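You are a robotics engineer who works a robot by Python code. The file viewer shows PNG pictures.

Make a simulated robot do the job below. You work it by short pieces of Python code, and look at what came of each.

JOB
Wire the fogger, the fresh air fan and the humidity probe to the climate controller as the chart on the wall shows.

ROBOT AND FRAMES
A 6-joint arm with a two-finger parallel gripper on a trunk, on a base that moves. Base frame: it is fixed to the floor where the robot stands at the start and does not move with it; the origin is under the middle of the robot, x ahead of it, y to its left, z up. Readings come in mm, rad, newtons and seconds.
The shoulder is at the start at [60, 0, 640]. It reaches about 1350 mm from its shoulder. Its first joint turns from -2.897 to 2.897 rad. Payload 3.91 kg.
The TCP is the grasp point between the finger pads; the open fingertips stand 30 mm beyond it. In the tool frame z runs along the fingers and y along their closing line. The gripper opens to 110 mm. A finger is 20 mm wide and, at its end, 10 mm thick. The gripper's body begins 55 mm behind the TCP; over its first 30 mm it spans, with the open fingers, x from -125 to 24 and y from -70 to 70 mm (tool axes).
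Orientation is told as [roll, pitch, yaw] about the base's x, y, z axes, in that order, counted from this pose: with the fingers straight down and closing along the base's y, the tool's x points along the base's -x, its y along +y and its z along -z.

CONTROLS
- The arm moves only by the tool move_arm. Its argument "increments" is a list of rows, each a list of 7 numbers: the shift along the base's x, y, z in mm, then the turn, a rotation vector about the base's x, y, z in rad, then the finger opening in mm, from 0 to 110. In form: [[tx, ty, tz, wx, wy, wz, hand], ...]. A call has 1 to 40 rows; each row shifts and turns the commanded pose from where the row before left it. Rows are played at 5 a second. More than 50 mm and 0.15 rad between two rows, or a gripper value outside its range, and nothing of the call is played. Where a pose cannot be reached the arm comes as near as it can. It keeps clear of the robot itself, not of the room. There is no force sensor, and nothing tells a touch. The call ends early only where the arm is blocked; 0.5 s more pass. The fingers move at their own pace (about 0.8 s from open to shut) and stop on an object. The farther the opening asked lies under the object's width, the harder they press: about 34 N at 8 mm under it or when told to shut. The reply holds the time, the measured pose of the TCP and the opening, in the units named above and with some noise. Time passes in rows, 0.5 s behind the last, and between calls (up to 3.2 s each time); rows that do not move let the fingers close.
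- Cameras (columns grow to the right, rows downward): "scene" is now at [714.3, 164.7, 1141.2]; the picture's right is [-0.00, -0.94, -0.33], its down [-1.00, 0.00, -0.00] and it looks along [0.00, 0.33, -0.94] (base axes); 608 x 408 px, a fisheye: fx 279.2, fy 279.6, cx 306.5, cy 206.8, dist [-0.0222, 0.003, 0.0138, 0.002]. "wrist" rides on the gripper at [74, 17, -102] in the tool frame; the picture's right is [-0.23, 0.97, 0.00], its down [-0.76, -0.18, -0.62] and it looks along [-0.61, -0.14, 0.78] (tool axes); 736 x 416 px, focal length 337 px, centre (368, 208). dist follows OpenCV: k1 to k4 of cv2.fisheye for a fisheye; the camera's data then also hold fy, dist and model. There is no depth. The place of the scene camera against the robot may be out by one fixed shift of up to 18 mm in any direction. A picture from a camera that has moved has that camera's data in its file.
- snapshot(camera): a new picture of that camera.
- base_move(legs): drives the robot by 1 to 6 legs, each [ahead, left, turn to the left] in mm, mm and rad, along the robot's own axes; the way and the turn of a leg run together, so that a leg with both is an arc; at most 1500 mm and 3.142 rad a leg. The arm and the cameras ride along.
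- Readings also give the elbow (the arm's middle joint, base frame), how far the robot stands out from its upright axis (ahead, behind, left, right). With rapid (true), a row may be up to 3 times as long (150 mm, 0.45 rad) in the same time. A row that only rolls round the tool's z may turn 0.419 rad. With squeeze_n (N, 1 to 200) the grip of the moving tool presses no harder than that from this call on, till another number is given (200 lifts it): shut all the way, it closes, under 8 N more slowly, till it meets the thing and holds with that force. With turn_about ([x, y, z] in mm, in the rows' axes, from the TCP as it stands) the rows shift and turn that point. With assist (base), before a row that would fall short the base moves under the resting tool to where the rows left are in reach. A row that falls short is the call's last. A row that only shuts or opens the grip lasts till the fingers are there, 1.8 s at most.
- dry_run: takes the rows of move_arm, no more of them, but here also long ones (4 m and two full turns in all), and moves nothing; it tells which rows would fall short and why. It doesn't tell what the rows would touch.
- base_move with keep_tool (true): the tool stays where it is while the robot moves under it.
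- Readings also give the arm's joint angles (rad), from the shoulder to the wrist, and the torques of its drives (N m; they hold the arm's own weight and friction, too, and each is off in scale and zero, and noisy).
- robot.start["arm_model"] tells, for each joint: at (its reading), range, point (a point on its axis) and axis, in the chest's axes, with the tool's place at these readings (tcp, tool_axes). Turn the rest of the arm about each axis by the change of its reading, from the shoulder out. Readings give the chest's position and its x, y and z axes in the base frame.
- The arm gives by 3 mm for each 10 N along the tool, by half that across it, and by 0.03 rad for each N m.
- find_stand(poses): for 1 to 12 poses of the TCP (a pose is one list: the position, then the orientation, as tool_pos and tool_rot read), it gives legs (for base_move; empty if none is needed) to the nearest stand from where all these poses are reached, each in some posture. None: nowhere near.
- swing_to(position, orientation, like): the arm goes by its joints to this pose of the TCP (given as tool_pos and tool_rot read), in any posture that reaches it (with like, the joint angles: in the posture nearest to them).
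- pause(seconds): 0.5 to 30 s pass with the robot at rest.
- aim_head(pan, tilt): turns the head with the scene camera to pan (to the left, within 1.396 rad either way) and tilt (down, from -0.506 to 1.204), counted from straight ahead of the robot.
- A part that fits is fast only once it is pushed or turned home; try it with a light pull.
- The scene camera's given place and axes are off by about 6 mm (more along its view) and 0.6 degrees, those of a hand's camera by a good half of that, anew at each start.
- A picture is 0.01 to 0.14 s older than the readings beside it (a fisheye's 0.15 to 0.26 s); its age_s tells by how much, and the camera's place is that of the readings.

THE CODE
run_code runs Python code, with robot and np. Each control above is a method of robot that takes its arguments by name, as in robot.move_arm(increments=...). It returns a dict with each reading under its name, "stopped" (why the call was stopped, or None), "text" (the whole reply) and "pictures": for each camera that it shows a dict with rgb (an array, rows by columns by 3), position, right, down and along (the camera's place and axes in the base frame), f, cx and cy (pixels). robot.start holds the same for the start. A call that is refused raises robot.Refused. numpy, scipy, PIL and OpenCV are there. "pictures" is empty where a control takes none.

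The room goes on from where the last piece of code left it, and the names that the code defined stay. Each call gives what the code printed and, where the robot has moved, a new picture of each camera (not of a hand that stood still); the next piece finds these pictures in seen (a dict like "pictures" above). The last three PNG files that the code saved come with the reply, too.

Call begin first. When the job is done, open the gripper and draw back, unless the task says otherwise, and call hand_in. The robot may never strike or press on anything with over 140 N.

Request:
begin()

```text
The code runs in /workdir/runs/start0.
time: 0.0
tool_pos: [604.5, 128.3, 1119.0]
tool_rot: [-0.002, 0.003, 0.0]
width: 109.8
joint angles: [-0.23, -0.054, 0.0, 1.541, 0.0, 1.653, 0.23]
joint torques: [0.34, -21.37, 0.29, -19.9, 0.04, 0.01, -0.06]
elbow: [72.7, 2.3, 1236.2]
robot x, y, heading: [0.7, 0.4, -0.002]
stands out: [731.0, 305.0, 305.0, 305.0]
chest position: [61.3, 1.1, 638.9]
chest axes: [[1.0, 0.0, -0.0027], [0.0, 1.0, -0.0004], [0.0027, 0.0004, 1.0]]
head pan, tilt: [0.337, -0.002]
at 0 s; pictures: scene, wrist
```

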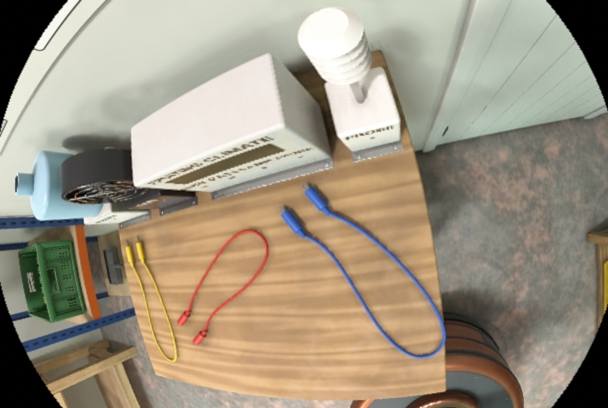

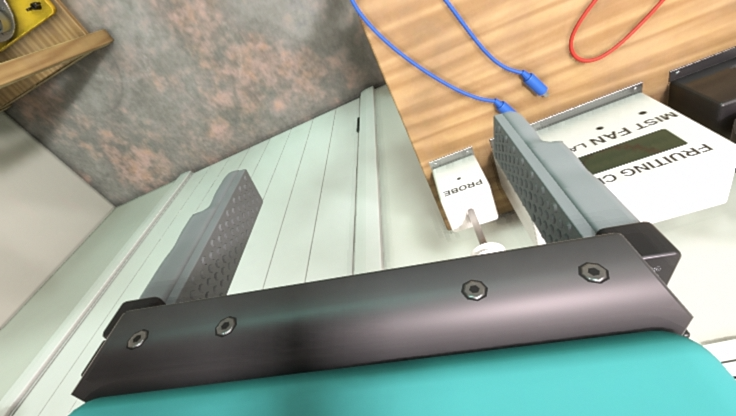

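```python
import pprint
s=robot.start
for k,v in s.items():
    if k!='pictures': print(k, ':', v)
for k,p in s['pictures'].items():
    print(k,{a:(b if a!='rgb' else b.shape) for a,b in p.items()})
from PIL import Image
Image.fromarray(s['pictures']['scene']['rgb']).resize((1520,1020),Image.LANCZOS).save('a.png')
print([m for m in dir(robot) if not m.startswith('_')])
```

```text
stopped : None
text : time: 0.0
tool_pos: [604.5, 128.3, 1119.0]
tool_rot: [-0.002, 0.003, 0.0]
width: 109.8
joint angles: [-0.23, -0.054, 0.0, 1.541, 0.0, 1.653, 0.23]
joint torques: [0.34, -21.37, 0.29, -19.9, 0.04, 0.01, -0.06]
elbow: [72.7, 2.3, 1236.2]
robot x, y, heading: [0.7, 0.4, -0.002]
stands out: [731.0, 305.0, 305.0, 305.0]
chest position: [61.3, 1.1, 638.9]
chest axes: [[1.0, 0.0, -0.0027], [0.0, 1.0, -0.0004], [0.0027, 0.0004, 1.0]]
head pan, tilt: [0.337, -0.002]
time : 0.0
tool_pos : [604.5, 128.3, 1119.0]
tool_rot : [-0.002, 0.003, 0.0]
width : 109.8
joint angles : [-0.23, -0.054, 0.0, 1.541, 0.0, 1.653, 0.23]
joint torques : [0.34, -21.37, 0.29, -19.9, 0.04, 0.01, -0.06]
elbow : [72.7, 2.3, 1236.2]
robot x, y, heading : [0.7, 0.4, -0.002]
stands out : [731.0, 305.0, 305.0, 305.0]
chest position : [61.3, 1.1, 638.9]
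chest axes : [[1.0, 0.0, -0.0027], [0.0, 1.0, -0.0004], [0.0027, 0.0004, 1.0]]
head pan, tilt : [0.337, -0.002]
arm_model : {'at': [-0.23021, -0.05428, 0.0, 1.54182, -0.00035, 1.6523, 0.23038], 'range': [[-2.86234, 2.86234], [-1.46608, 2.05949], [0.0, 0.0], [0.03491, 2.56563], [-2.86234, 2.86234], [-2.00713, 2.00713], [-3.00197, 3.00197]], 'point': [[-1.3, -0.2, -149.3], [-1.7, -0.3, 0.7], [-11.6, -2.5, 178.2], [10.3, 2.7, 595.2], [176.3, 41.6, 656.3], [537.2, 126.2, 688.2], [537.5, 126.3, 618.2]], 'axis': [[0.0027, 0.0004, -1.0], [-0.2282, 0.9736, -0.0002], [0.0, 0.0, 0.0], [-0.2282, 0.9736, -0.0002], [0.97, 0.2274, 0.0858], [-0.2282, 0.9736, -0.0006], [0.0044, 0.0004, -1.0]], 'slides': [False, False, False, False, False, False, False], 'tcp': [538.1, 126.3, 483.2], 'tool_axes': [[-1.0, 0.0002, -0.0044], [0.0002, 1.0, 0.0004], [0.0044, 0.0004, -1.0]]}
scene {'position': array([ 714.3,  164.7, 1141.2]), 'right': array([-5.000e-04, -9.441e-01, -3.296e-01]), 'down': array([-1.e+00,  7.e-04, -5.e-04]), 'along': array([ 7.000e-04,  3.296e-01, -9.441e-01]), 'f': 279.2, 'cx': 306.5, 'cy': 206.8, 'fy': 279.6, 'dist': array([-0.0222,  0.003 ,  0.0138,  0.002 ]), 'model': 'fisheye', 'age_s': 0.219, 'rgb': (408, 608, 3)}
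wrist {'position': array([ 528.6,  143.8, 1221.1]), 'right': array([2.276e-01, 9.737e-01, 3.000e-04]), 'down': array([ 0.7614, -0.1782,  0.6233]), 'along': array([ 0.607 , -0.1417, -0.782 ]), 'f': 337.3, 'cx': 368.0, 'cy': 208.0, 'age_s': 0.033, 'rgb': (416, 736, 3)}
['Refused', 'start']
at 0 s; pictures: a.png
```

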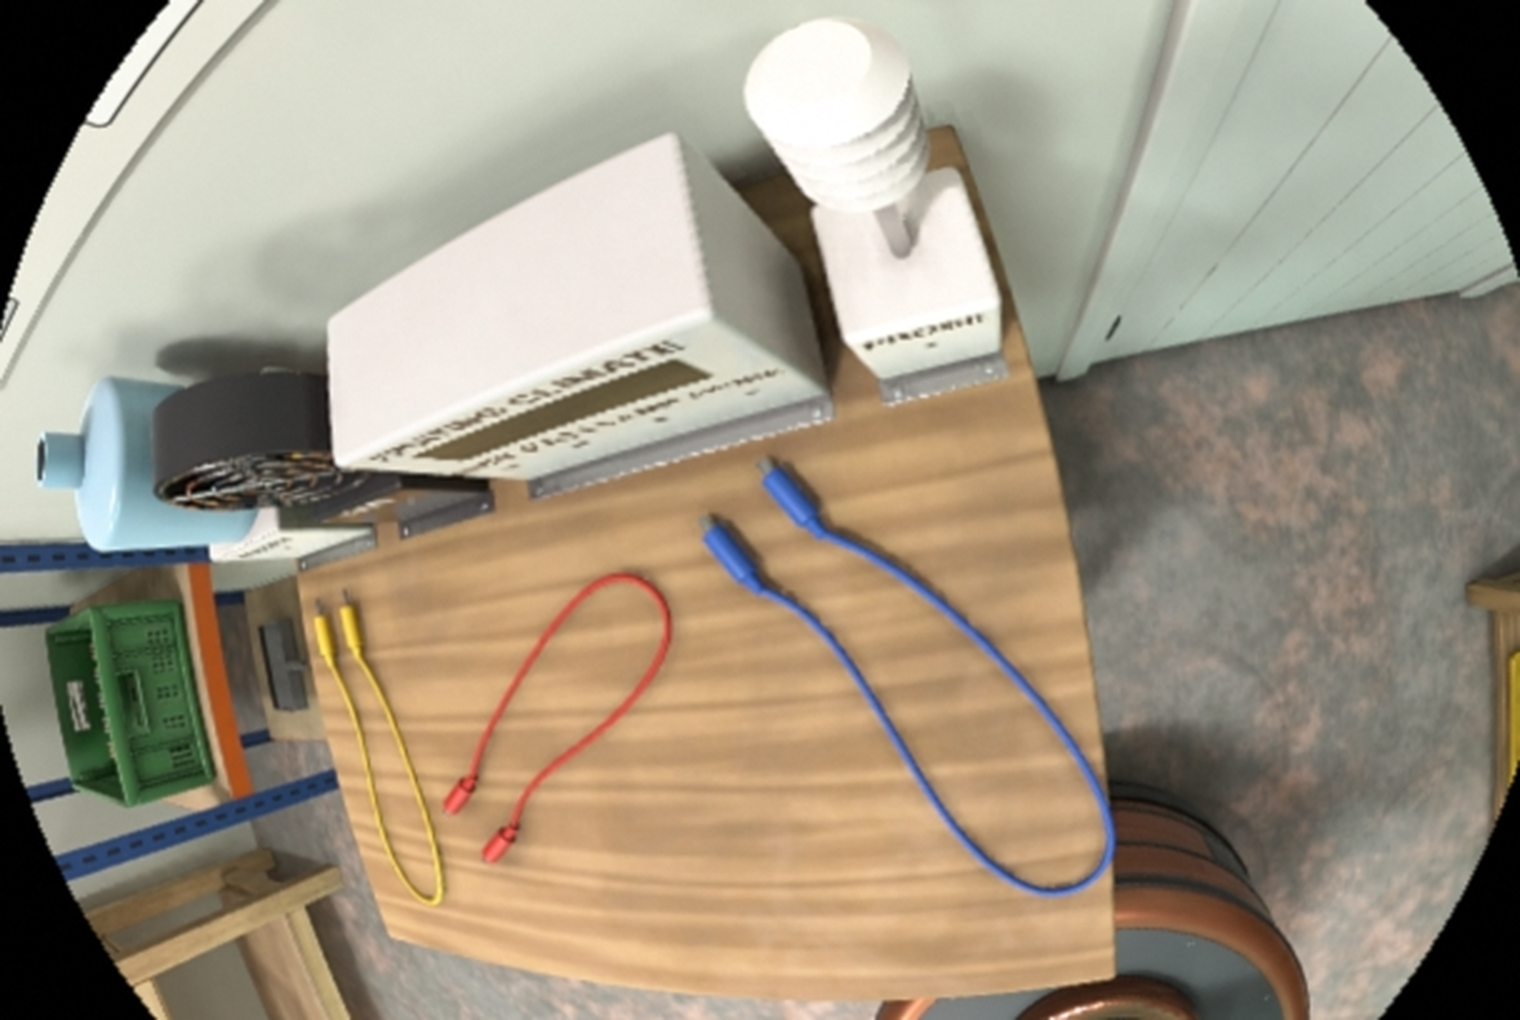

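```python
import cv2
from PIL import Image
def save(pic,name,scale=2,crop=None):
    im=Image.fromarray(pic['rgb'])
    if crop: im=im.crop(crop)
    im=im.resize((int(im.width*scale),int(im.height*scale)),Image.LANCZOS); im.save(name)
r=robot.aim_head(pan=0.6,tilt=-0.506)
print(r['text'])
for k,p in r['pictures'].items():
    print(k,{a:(b if a!='rgb' else b.shape) for a,b in p.items()})
save(r['pictures']['scene'],'a.png',2.5)
```

```text
time: 1.3
tool_pos: [604.6, 128.8, 1118.8]
tool_rot: [-0.002, 0.003, 0.0]
width: 109.8
joint angles: [-0.23, -0.054, 0.0, 1.541, 0.0, 1.653, 0.23]
joint torques: [0.36, -21.83, 0.55, -20.02, -0.02, -0.08, -0.05]
elbow: [72.7, 2.3, 1236.2]
robot x, y, heading: [0.7, 0.4, -0.002]
stands out: [767.0, 305.0, 305.0, 305.0]
chest position: [61.3, 1.1, 638.9]
chest axes: [[1.0, 0.0, -0.0027], [0.0, 1.0, -0.0004], [0.0027, 0.0004, 1.0]]
head pan, tilt: [0.6, -0.499]
Traceback (most recent call last):
  File "code2", line 12, in <module>
    save(r['pictures']['scene'],'a.png',2.5)
         ~~~~~~~~~~~~~^^^^^^^^^
KeyError: 'scene'
at 1 s; pictures: scene, wrist
```

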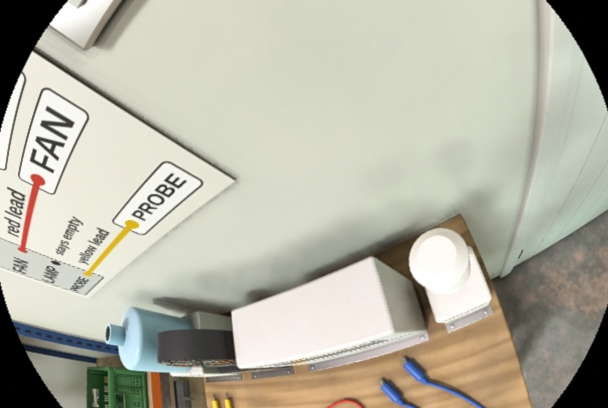

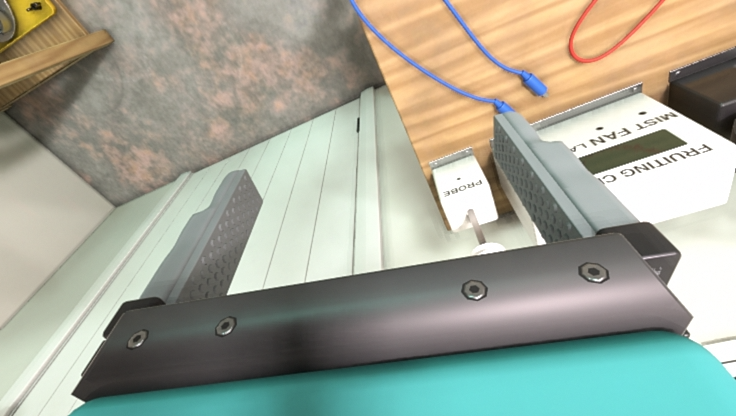

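```python
def info(p): return {a:(np.round(b,3) if a not in('rgb','model') else None) for a,b in p.items()}
print(info(seen['scene']))
S1=seen['scene']
r=robot.aim_head(pan=1.396,tilt=-0.506)
print(r['text'])
r=robot.snapshot(camera='scene')
S2=r['pictures']['scene']
print(info(S2))
Image.fromarray(S2['rgb']).rotate(-90,expand=True).resize((816,1216),Image.LANCZOS).save('a.png')
```

```text
{'position': array([ 765.8,  177.4, 1175.7]), 'right': array([-0.001, -0.826, -0.564]), 'down': array([-0.879,  0.27 , -0.394]), 'along': array([ 0.477,  0.495, -0.726]), 'f': np.float64(279.2), 'cx': np.float64(306.5), 'cy': np.float64(206.8), 'fy': np.float64(279.6), 'dist': array([-0.022,  0.003,  0.014,  0.002]), 'model': None, 'age_s': np.float64(0.244), 'rgb': None}
time: 2.9
tool_pos: [604.6, 128.8, 1118.8]
tool_rot: [-0.002, 0.003, 0.0]
width: 109.8
joint angles: [-0.23, -0.054, 0.0, 1.541, 0.0, 1.653, 0.23]
joint torques: [0.67, -20.91, 0.34, -19.8, 0.05, -0.06, -0.09]
elbow: [72.7, 2.3, 1236.2]
robot x, y, heading: [0.7, 0.4, -0.002]
stands out: [768.0, 305.0, 305.0, 305.0]
chest position: [61.3, 1.1, 638.9]
chest axes: [[1.0, 0.0, -0.0027], [0.0, 1.0, -0.0004], [0.0027, 0.0004, 1.0]]
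head pan, tilt: [1.395, -0.499]
{'position': array([ 766. ,  214.3, 1232.8]), 'right': array([-0.002, -0.176, -0.984]), 'down': array([-0.878,  0.472, -0.083]), 'along': array([ 0.479,  0.864, -0.156]), 'f': np.float64(279.2), 'cx': np.float64(306.5), 'cy': np.float64(206.8), 'fy': np.float64(279.6), 'dist': array([-0.022,  0.003,  0.014,  0.002]), 'model': None, 'age_s': np.float64(0.235), 'rgb': None}
at 3 s; pictures: scene, wrist, a.png
```

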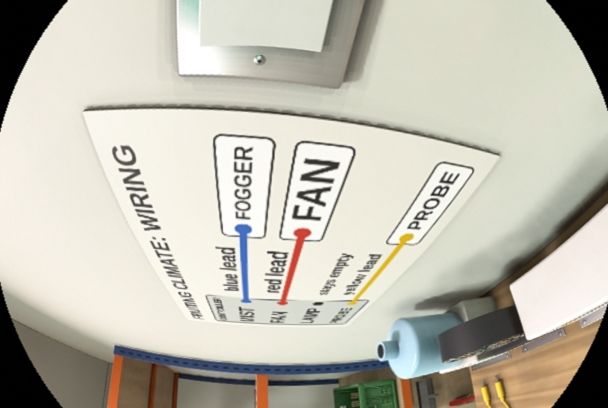

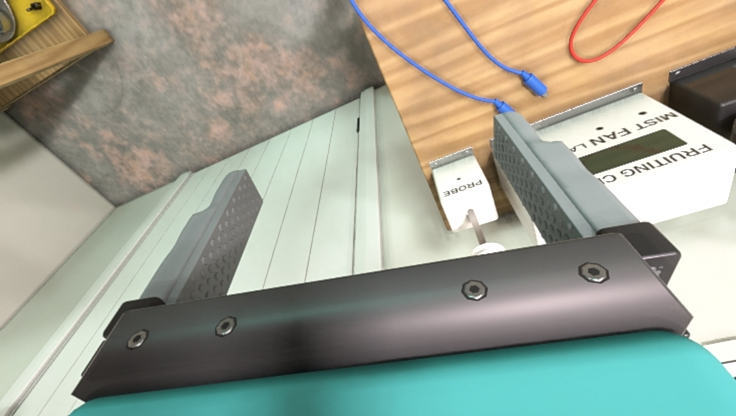

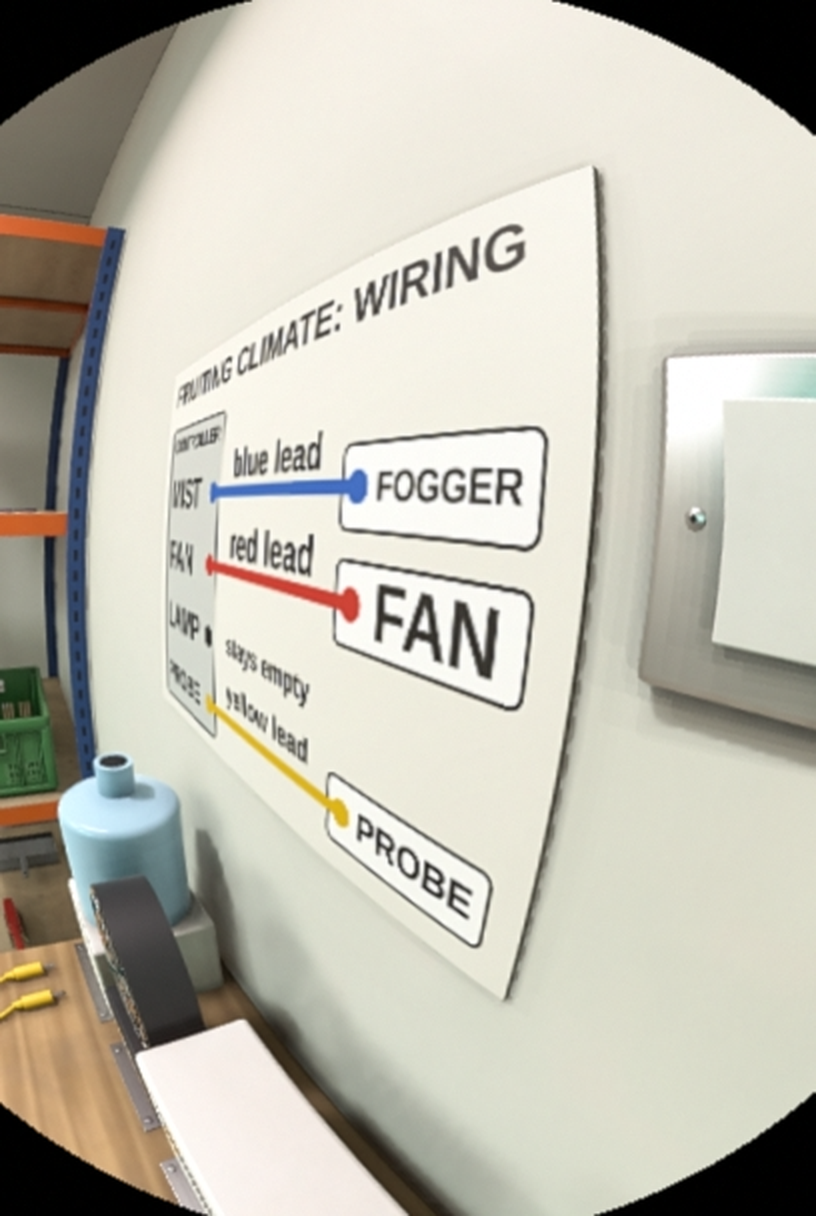

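```python
S0=robot.start['pictures']['scene']; W0=robot.start['pictures']['wrist']
r=robot.aim_head(pan=0.337,tilt=0.0)
r=robot.move_arm(increments=[[-30,30,0,0,0,0,110]]*4)
print(r['text'])
for k,p in r['pictures'].items(): print(k,info(p))
```

```text
time: 6.3
tool_pos: [485.6, 246.1, 1119.4]
tool_rot: [-0.003, 0.003, 0.0]
width: 109.8
joint angles: [-0.524, -0.166, 0.0, 1.649, 0.0, 1.658, 0.524]
joint torques: [0.21, -15.1, 0.64, -20.49, 0.06, 0.15, 0.19]
elbow: [15.1, -25.0, 1232.5]
joints allow a turn about the tool's z of: [2.443, -3.491]
robot x, y, heading: [0.7, 0.4, -0.002]
stands out: [612.0, 305.0, 315.0, 305.0]
chest position: [60.9, 1.2, 639.0]
chest axes: [[1.0, 0.0001, -0.0021], [-0.0001, 1.0, -0.0006], [0.0021, 0.0006, 1.0]]
head pan, tilt: [0.339, 0.0]
at 6 s; pictures: scene, wrist
```

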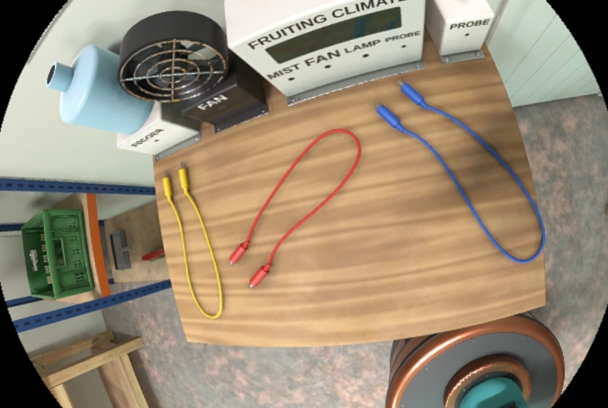

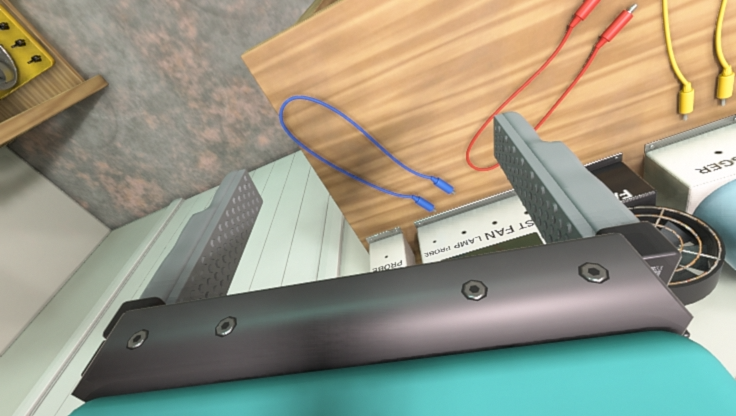

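```python
from scipy.spatial.transform import Rotation as Rot
for k,p in seen.items(): print(k,info(p))
R0=np.diag([-1.,1,-1])
def toolR(rpy): return Rot.from_euler('xyz',rpy).as_matrix()@R0
def camR(p): return np.array([p['right'],p['down'],p['along']]).T
Rt=toolR(r['tool_rot']); pt=np.array(r['tool_pos'])
for k,p in seen.items():
    print(k,Rt.T@(p['position']-pt)); print(Rt.T@camR(p))
def ray(p,uv):
    uv=np.atleast_2d(np.array(uv,float))
    if p.get('model')=='fisheye':
        x=(uv[:,0]-p['cx'])/p['f']; y=(uv[:,1]-p['cy'])/p['fy']
        td=np.hypot(x,y); th=td.copy(); k=p['dist']
        for i in range(20):
            f=th*(1+k[0]*th**2+k[1]*th**4+k[2]*th**6+k[3]*th**8)-td
            df=1+3*k[0]*th**2+5*k[1]*th**4+7*k[2]*th**6+9*k[3]*th**8
            th=th-f/df
        s=np.sin(th)/np.maximum(td,1e-9)
        d=np.stack([x*s,y*s,np.cos(th)],1)
    else:
        d=np.stack([(uv[:,0]-p['cx'])/p['f'],(uv[:,1]-p['cy'])/p['f'],np.ones(len(uv))],1)
        d/=np.linalg.norm(d,axis=1)[:,None]
    Rc=camR(p)
    return d@Rc.T
def proj(p,X):
    X=np.atleast_2d(np.array(X,float)); d=(X-p['position'])@camR(p)
    if p.get('model')=='fisheye':
        rr=np.hypot(d[:,0],d[:,1]); th=np.arctan2(rr,d[:,2]); k=p['dist']
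        td=th*(1+k[0]*th**2+k[1]*th**4+k[2]*th**6+k[3]*th**8); s=td/np.maximum(rr,1e-9)
        return np.stack([p['cx']+p['f']*d[:,0]*s,p['cy']+p['fy']*d[:,1]*s],1)
    return np.stack([p['cx']+p['f']*d[:,0]/d[:,2],p['cy']+p['f']*d[:,1]/d[:,2]],1)
def onz(p,uv,z):
    d=ray(p,uv); t=(z-p['position'][2])/d[:,2]; return p['position']+d*t[:,None]
def tri(obs):
    A=np.zeros((3,3));b=np.zeros(3)
    for p,uv in obs:
        d=ray(p,uv)[0]; M=np.eye(3)-np.outer(d,d); A+=M; b+=M@p['position']
    X=np.linalg.solve(A,b)
    return X,[np.round(proj(p,X)[0]-uv,1) for p,uv in obs]
S3=seen['scene'];W3=seen['wrist']
save(S3,'a.png',2.5)
print(tri([(S0,(456/2.5,800/2.5)),(S3,(237,256))]))
print(tri([(S0,(1113/2.5,975/2.5)),(S3,(546,305))]))
print(tri([(S0,(392/2.5,937/2.5)),(S3,(187,341))]))
print(tri([(S0,(790/2.5,495/2.5)),(S3,(412,95)),(W3,(423,203))]))
```

```text
scene {'position': array([ 595.7,  283.1, 1141.3]), 'right': array([-0.001, -0.944, -0.331]), 'down': array([-1.   ,  0.   ,  0.001]), 'along': array([-0.001,  0.331, -0.944]), 'f': np.float64(279.2), 'cx': np.float64(306.5), 'cy': np.float64(206.8), 'fy': np.float64(279.6), 'dist': array([-0.022,  0.003,  0.014,  0.002]), 'model': None, 'age_s': np.float64(0.24), 'rgb': None}
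wrist {'position': array([ 412. ,  262.6, 1221.9]), 'right': array([ 0.227,  0.974, -0.002]), 'down': array([ 0.763, -0.177,  0.621]), 'along': array([ 0.605, -0.142, -0.784]), 'f': np.float64(337.3), 'cx': np.float64(368.0), 'cy': np.float64(208.0), 'age_s': np.float64(0.02), 'rgb': None}
scene [-110.03380465   36.933143    -22.34110075]
[[-2.92401661e-04  9.99999700e-01 -1.63110115e-03]
 [-9.42703353e-01  3.04798648e-04  3.33629605e-01]
 [ 3.33630219e-01  1.59909460e-03  9.42702708e-01]]
wrist [  73.90716834   16.19308999 -102.32777875]
[[-0.22680468 -0.76153267 -0.60704808]
 [ 0.97389928 -0.17846996 -0.13995402]
 [-0.00170211 -0.6230548   0.78220576]]
(array([529.53318021, 488.81778029, 832.67951713]), [array([-0.3, -0.2]), array([0.4, 0.3])])
(array([475.35353176,  84.15937475, 822.66847999]), [array([0.1, 0.2]), array([-0.1, -0.2])])
(array([360.73780148, 614.5152388 , 820.30488507]), [array([-0.8, -0.6]), array([0.9, 0.8])])
(array([725.67514838, 266.03186214, 825.82163723]), [array([-2.5, -0.6]), array([-2.7,  0.2]), array([-4.2,  0.1])])
at 6 s; pictures: a.png
```

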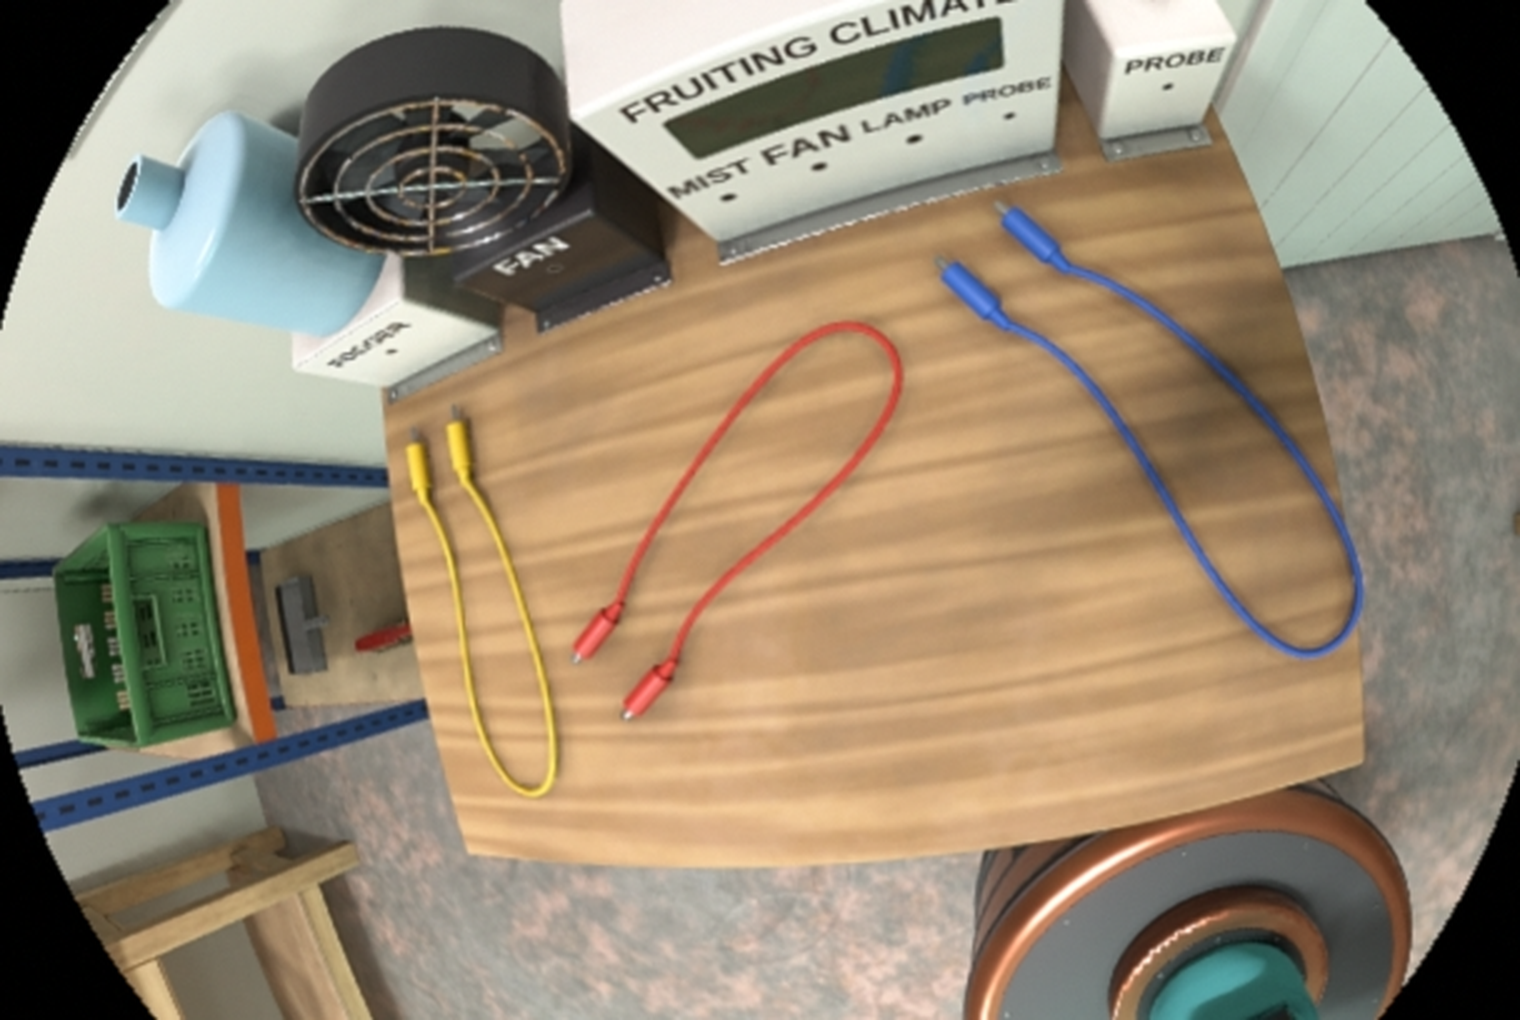

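```python
def snap(c): 
    r=robot.snapshot(camera=c); p=dict(r['pictures'][c]); p['tool_pos']=np.array(r['tool_pos']); p['tool_rot']=np.array(r['tool_rot']); p['head']=r.get('head pan, tilt'); p['width']=r['width']; p['q']=r['joint angles']; return p
def intool(p):
    Rt=toolR(p['tool_rot']); return Rt.T@(p['position']-p['tool_pos']), Rt.T@camR(p)
ims=[]
for pan,tilt in [(0,0.0),(0,0.3),(0,0.55)]:
    r=robot.aim_head(pan=pan,tilt=tilt); print(r['stopped'],r['head pan, tilt'],r['stands out'],r['tool_pos'],r['joint torques'])
    p=snap('scene'); print(np.round(intool(p)[0],1), np.round(intool(p)[1][:,2],3)); ims.append(p['rgb'])
Image.fromarray(np.vstack(ims)).save('a.png')
```

```text
None [0.002, 0.0] [612.0, 305.0, 315.0, 305.0] [484.6, 244.8, 1120.0] [0.95, -14.45, 0.91, -19.75, -0.06, 0.01, 0.06]
Traceback (most recent call last):
  File "code6", line 9, in <module>
    p=snap('scene'); print(np.round(intool(p)[0],1), np.round(intool(p)[1][:,2],3)); ims.append(p['rgb'])
  File "code6", line 3, in snap
    r=robot.snapshot(camera=c); p=dict(r['pictures'][c]); p['tool_pos']=np.array(r['tool_pos']); p['tool_rot']=np.array(r['tool_rot']); p['head']=r.get('head pan, tilt'); p['width']=r['width']; p['q']=r['joint angles']; return p
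                                                                                 ~^^^^^^^^^^^^
KeyError: 'tool_pos'
at 8 s; pictures: scene, wrist
```

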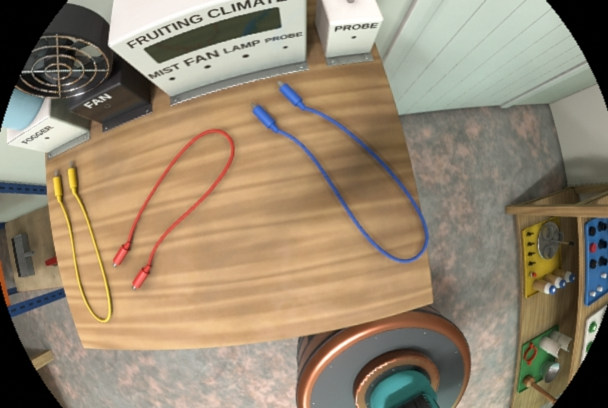

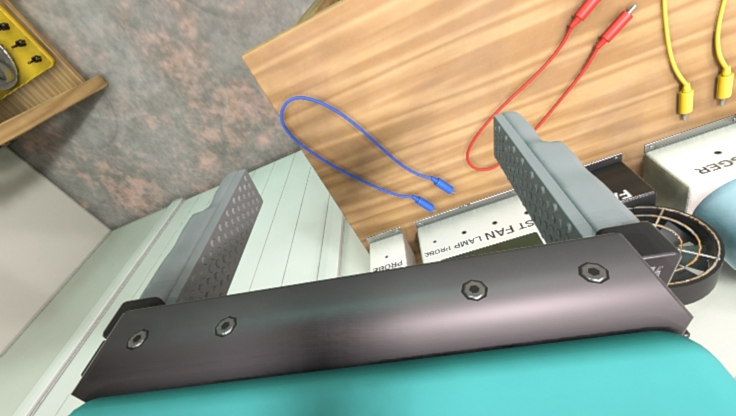

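```python
r=robot.snapshot(camera='scene'); print(r.keys(), r['text'])
LAST={}
def upd(r):
    for k,v in r.items():
        if k not in('pictures','text'): LAST[k]=v
    if r.get('stopped'): print('STOPPED:',r['stopped'])
    return r
def snap(c): 
    r=robot.snapshot(camera=c); p=dict(r['pictures'][c]); p['tool_pos']=np.array(LAST['tool_pos']); p['tool_rot']=np.array(LAST['tool_rot']); p['head']=LAST.get('head pan, tilt'); p['width']=LAST['width']; p['q']=LAST['joint angles']; return p
def head(pan,tilt): return upd(robot.aim_head(pan=float(pan),tilt=float(tilt)))
ims=[]
for pan,tilt in [(0,0.0),(0,0.3),(0,0.55)]:
    r=head(pan,tilt); print(r['stopped'],r['head pan, tilt'],r['stands out'],r['tool_pos'],r['joint torques'])
    p=snap('scene'); print(np.round(intool(p)[0],1), np.round(intool(p)[1][:,2],3)); ims.append(p['rgb'])
Image.fromarray(np.vstack(ims)).save('a.png')
```

```text
dict_keys(['stopped', 'text', 'taken', 'pictures']) taken
None [0.0, 0.0] [612.0, 305.0, 315.0, 305.0] [484.6, 244.8, 1120.0] [0.21, -15.01, 0.6, -19.82, 0.06, -0.01, 0.04]
[-110.3    0.2  -15.9] [-0.002  0.003  1.   ]
None [0.0, 0.298] [602.0, 305.0, 315.0, 305.0] [484.6, 244.8, 1120.0] [0.46, -14.92, -0.73, -19.78, 0.03, -0.02, -0.13]
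[-75.5   0.2 -13.5] [0.294 0.003 0.956]
None [0.0, 0.522] [595.0, 305.0, 315.0, 305.0] [484.6, 244.8, 1120.0] [0.49, -13.87, 0.29, -19.58, 0.08, 0.1, 0.04]
[-50.1   0.1 -18.5] [0.497 0.003 0.868]
at 11 s; pictures: scene, wrist, a.png
```

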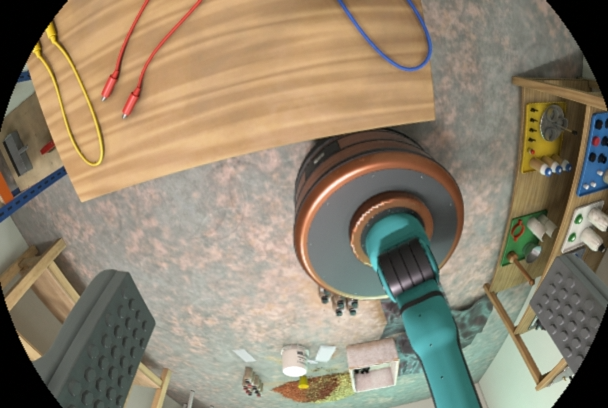

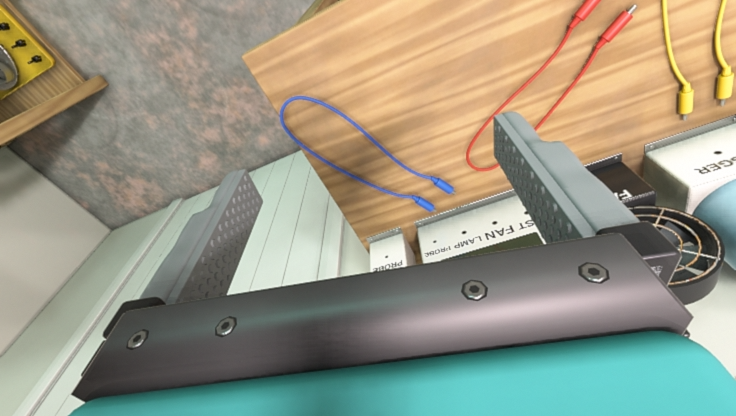

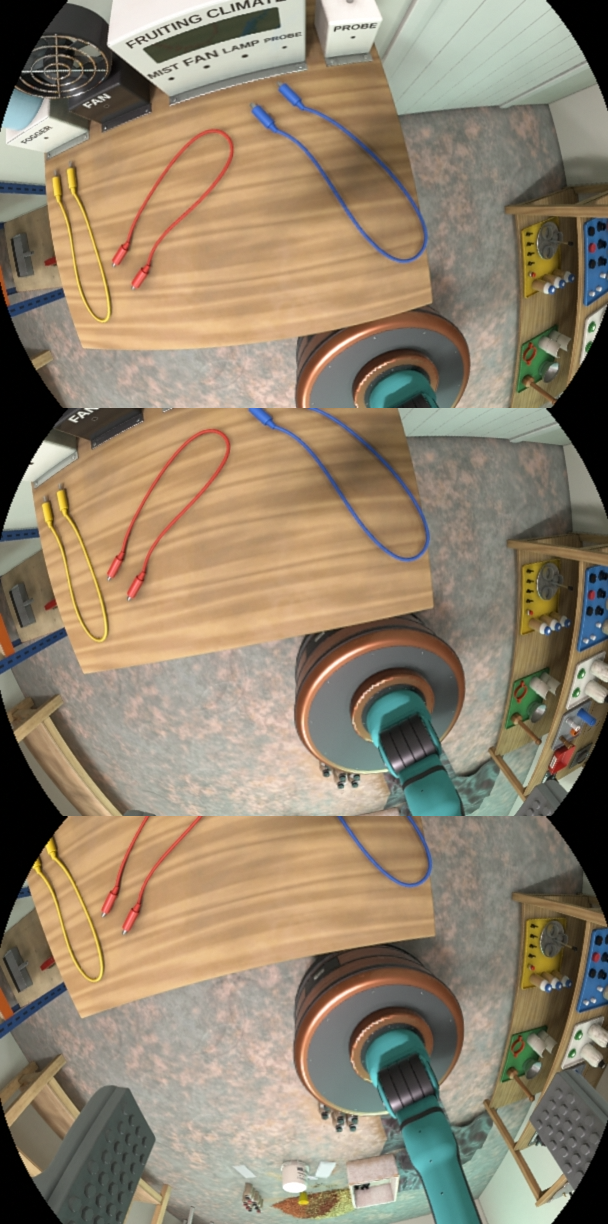

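```python
r=upd(robot.pause(seconds=0.5)); print(r['head pan, tilt'])
r=head(0,0.45); print(r['text'])
# table and device geometry from earlier pictures
def T(*obs): 
    X,res=tri(obs); print(np.round(X,1),res); return X
print('controller top front right'); T((S0,(712/2.5,314/2.5)),(S1,(385,318)))
print('controller top back right'); T((S0,(672/2.5,134/2.5)),(S1,(374,256)))
print('controller top front left'); T((S0,(337/2.5,462/2.5)),(S3,(572/2.5,108/2.5)))
print('flange r'); T((S0,(833/2.5,415/2.5)),(S3,(1060/2.5,168/2.5)))
print('flange l'); T((S0,(531/2.5,498/2.5)),(S3,(720/2.5,263/2.5)))
print('probe hole'); T((S0,(931/2.5,345/2.5)),(S3,(1167/2.5,86/2.5)),(W3,(386,256)),(W0,(459,179)))
print('MIST hole'); T((W0,(642,114)),(S3,(728/2.5,197/2.5)))
print('FAN hole'); T((W0,(600,128)),(S3,(819/2.5,166/2.5)),(W3,(494,222)))
print('fogger hole'); T((S3,(391/2.5,351/2.5)),(W3,(704,133)))
```

```text
[0.0, 0.522]
time: 12.4
tool_pos: [484.6, 244.8, 1120.0]
tool_rot: [-0.003, 0.003, 0.0]
width: 109.8
joint angles: [-0.524, -0.168, 0.0, 1.649, 0.0, 1.658, 0.524]
joint torques: [0.46, -14.05, 0.75, -19.9, 0.0, 0.14, -0.04]
elbow: [14.9, -26.0, 1233.0]
robot x, y, heading: [0.7, 0.4, -0.002]
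stands out: [598.0, 305.0, 315.0, 305.0]
chest position: [60.9, 1.2, 639.0]
chest axes: [[1.0, 0.0, -0.002], [0.0, 1.0, -0.0006], [0.002, 0.0006, 1.0]]
head pan, tilt: [0.0, 0.45]
controller top front right
[789.1 265.5 912.8] [array([0.1, 0.1]), array([-0.1, -0.1])]
controller top back right
[835.5 254.5 967.5] [array([ 2.5, -1.2]), array([-2.3,  1.4])]
controller top front left
[738.1 415.2 966.5] [array([-1.4, -0.8]), array([1.5, 1.1])]
flange r
[763.  242.6 825. ] [array([-0.6, -0.6]), array([0.6, 0.5])]
flange l
[726.  418.7 824.3] [array([-0.5, -0.4]), array([0.6, 0.4])]
probe hole
[782.3 197.  869.3] [array([-6.5,  0.5]), array([-3.7,  1. ]), array([-4.2,  1.8]), array([-3.4,  0.5])]
MIST hole
[733.3 390.7 883.8] [array([0.1, 0.1]), array([0.1, 0.1])]
FAN hole
[749.6 358.8 868.3] [array([-1.4,  0.1]), array([-4.2,  1.5]), array([-2.7,  1.2])]
fogger hole
[697.6 636.7 839.3] [array([6.2, 3.5]), array([9.9, 6. ])]
at 12 s; pictures: scene, wrist
```

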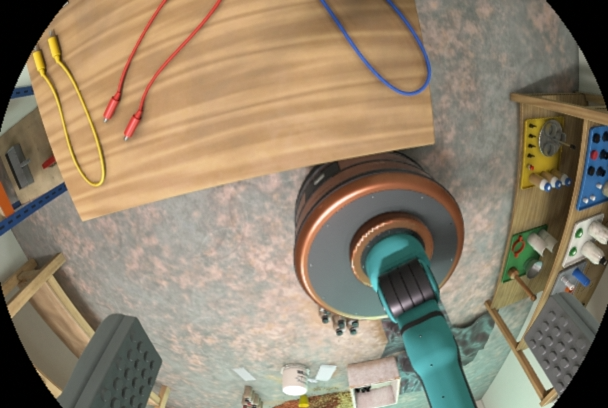

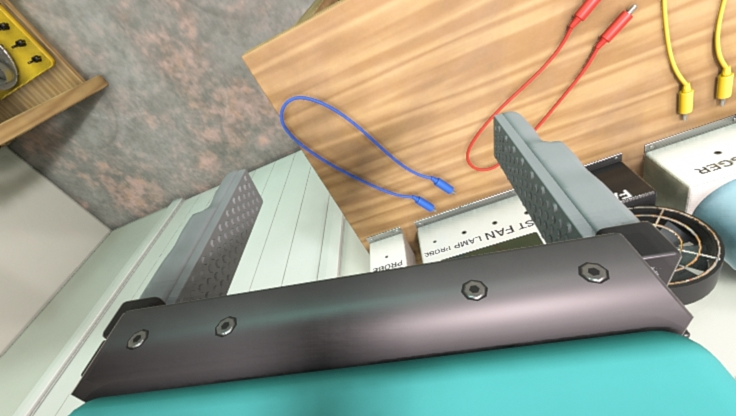

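```python
PSI=0.213
def RB(h,a,roll=0): return toolR([roll,-a,h])
def cur(): return np.array(LAST['tool_pos']),toolR(LAST['tool_rot'])
GW=[110.]
def rows_for(dp,w,width,step=25,astep=0.08,nmin=1):
    n=int(max(nmin,np.ceil(np.linalg.norm(dp)/step),np.ceil(np.linalg.norm(w)/astep)))
    if n>=4:
        wt=np.r_[0.33,0.66,np.ones(n-2),0.66,0.33]
    else: wt=np.ones(n)
    wt/=wt.sum()
    return [[*(dp*f).tolist(),*(w*f).tolist(),float(width)] for f in wt]
def play(rows,**kw):
    for i in range(0,len(rows),40):
        r=upd(robot.move_arm(increments=rows[i:i+40],**kw))
        if r['stopped']: break
    return r
def rel(dp,w=(0,0,0),width=None,step=25,astep=0.08,**kw):
    if width is not None: GW[0]=width
    return play(rows_for(np.array(dp,float),np.array(w,float),GW[0],step,astep),**kw)
def goto(p,R=None,width=None,step=25,astep=0.08,fix=0):
    for i in range(fix+1):
        p0,Rc=cur()
        w=np.zeros(3) if R is None else Rot.from_matrix(R@Rc.T).as_rotvec()
        r=rel(np.array(p)-p0,w,width,step,astep)
        if r['stopped']: break
    return r
def dry(p,R):
    p0,Rc=cur(); w=Rot.from_matrix(R@Rc.T).as_rotvec()
    return robot.dry_run(increments=rows_for(np.array(p)-p0,w,GW[0],50,0.15))['text']
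def st(): print({k:LAST[k] for k in ['time','tool_pos','tool_rot','width','joint angles','head pan, tilt']})
print(dry([560,340,1000],RB(PSI,np.pi/4)))
r=goto([560,340,1000],RB(PSI,np.pi/4)); print(r['text'])
r=upd(robot.pause(seconds=1)); st()
r=upd(robot.pause(seconds=1)); st()
```

```text
every row is in reach
time: 15.6
tool_pos: [559.5, 342.4, 998.7]
tool_rot: [0.005, -0.788, 0.214]
width: 109.8
joint angles: [-0.716, -0.199, 0.0, 2.009, -0.562, 0.684, 0.822]
joint torques: [0.76, -13.54, -0.44, -20.01, -0.58, -0.62, -0.05]
elbow: [7.0, -46.9, 1232.4]
joints allow a turn about the tool's z of: [2.094, -3.84]
robot x, y, heading: [0.7, 0.4, -0.002]
stands out: [601.0, 305.0, 412.0, 305.0]
chest position: [60.8, 1.2, 639.0]
chest axes: [[1.0, 0.0, -0.0018], [0.0, 1.0, -0.0007], [0.0018, 0.0007, 1.0]]
head pan, tilt: [0.0, 0.45]
{'time': 16.6, 'tool_pos': [559.4, 342.9, 998.3], 'tool_rot': [0.001, -0.788, 0.214], 'width': 109.8, 'joint angles': [-0.717, -0.199, 0.0, 2.009, -0.565, 0.688, 0.824], 'head pan, tilt': [0.0, 0.45]}
{'time': 17.6, 'tool_pos': [559.4, 342.8, 998.3], 'tool_rot': [0.001, -0.788, 0.214], 'width': 109.8, 'joint angles': [-0.717, -0.199, 0.0, 2.009, -0.565, 0.688, 0.824], 'head pan, tilt': [0.0, 0.45]}
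at 18 s; pictures: scene, wrist
```

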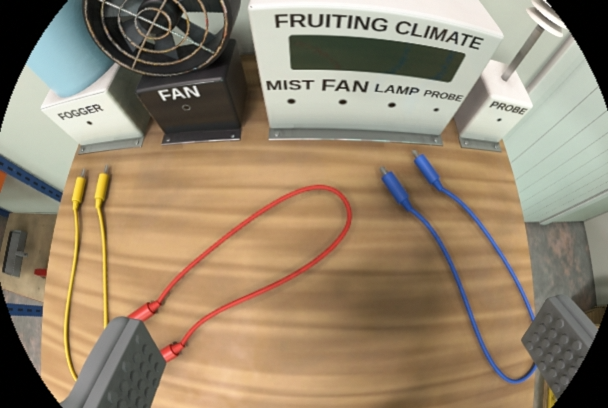

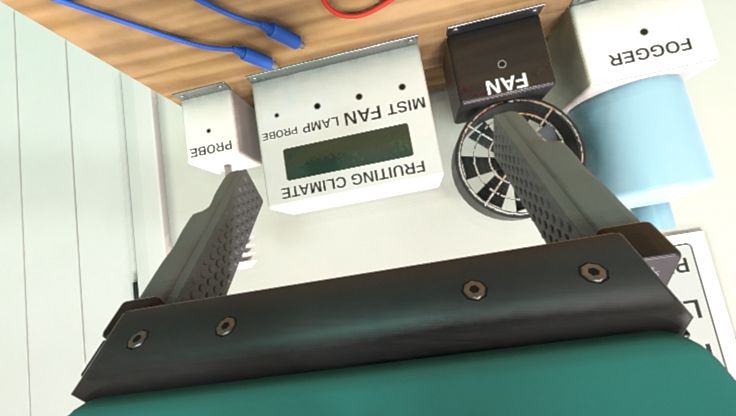

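```python
RT=Rot.from_euler('z',PSI).as_matrix()
def W(u,v,z): return RT@np.array([u,v,z],float)
def U(X): return np.array(X)@RT
DATA=[]; pose_id=[0]
def collect(pans=(0,),tilt=0.45):
    upd(robot.pause(seconds=0.8)); pose_id[0]+=1
    p=snap('wrist'); p['cam']='wrist'; p['pid']=pose_id[0]; DATA.append(p)
    for pan in pans:
        head(pan,tilt); upd(robot.pause(seconds=0.5))
        p=snap('scene'); p['cam']='scene'; p['pid']=pose_id[0]; DATA.append(p)
collect((0,0.35,-0.35))
for (u,v,z,h,a,ro,pans) in [(660,130,960,0,0.785,0,(-0.35,0,0.35)),
                       (660,260,950,0,0.785,0,(0.35,0,-0.35)),
                       (660,390,960,0,0.785,0,(-0.35,0,0.35)),
                       (640,400,1000,-0.45,0.7,0,(0.35,0)),
                       (640,100,1000,0.45,0.7,0,(0,-0.35)),
                       (650,230,1000,0.0,0.55,0.35,(-0.35,0)),
                       (650,230,1000,0.0,0.55,-0.35,(0,0.35))]:
    r=goto(W(u,v,z),RB(PSI+h,a,ro),width=110); st()
    if r['stopped']: break
    collect(pans)
print(len(DATA))
import pickle; pickle.dump(DATA,open('data.pkl','wb'))
ws=[d['rgb'][::-1,::-1] for d in DATA if d['cam']=='wrist']
Image.fromarray(np.vstack([np.hstack(ws[i:i+2]) for i in range(0,8,2)])).save('a.png')
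```

```text
{'time': 25.4, 'tool_pos': [615.8, 265.8, 962.6], 'tool_rot': [0.002, -0.788, 0.214], 'width': 109.8, 'joint angles': [-0.515, -0.183, 0.0, 2.063, -0.419, 0.532, 0.581], 'head pan, tilt': [-0.351, 0.45]}
{'time': 33.3, 'tool_pos': [592.2, 395.2, 950.5], 'tool_rot': [-0.004, -0.786, 0.217], 'width': 109.8, 'joint angles': [-0.752, -0.077, 0.0, 1.984, -0.667, 0.632, 0.963], 'head pan, tilt': [0.349, 0.45]}
{'time': 41.2, 'tool_pos': [562.4, 518.9, 959.8], 'tool_rot': [-0.004, -0.786, 0.217], 'width': 109.8, 'joint angles': [-0.937, 0.037, 0.0, 1.845, -0.745, 0.766, 1.143], 'head pan, tilt': [-0.349, 0.45]}
{'time': 49.1, 'tool_pos': [538.8, 526.6, 1000.1], 'tool_rot': [0.003, -0.693, -0.243], 'width': 109.8, 'joint angles': [-1.011, 0.108, 0.0, 1.663, -0.705, 1.21, 1.457], 'head pan, tilt': [0.353, 0.45]}
{'time': 56.6, 'tool_pos': [603.2, 234.1, 998.4], 'tool_rot': [0.01, -0.701, 0.651], 'width': 109.8, 'joint angles': [-0.333, -0.215, 0.0, 2.002, 0.33, 0.705, -0.501], 'head pan, tilt': [0.0, 0.45]}
{'time': 62.8, 'tool_pos': [588.9, 362.7, 1001.0], 'tool_rot': [0.345, -0.551, 0.215], 'width': 109.8, 'joint angles': [-0.552, -0.122, 0.0, 1.901, 0.232, 0.75, 0.117], 'head pan, tilt': [-0.351, 0.45]}
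{'time': 69.5, 'tool_pos': [583.5, 360.5, 1000.0], 'tool_rot': [-0.352, -0.553, 0.219], 'width': 109.8, 'joint angles': [-0.784, -0.026, 0.0, 1.805, -0.648, 1.166, 0.869], 'head pan, tilt': [-0.002, 0.45]}
28
at 74 s; pictures: scene, wrist, a.png
```

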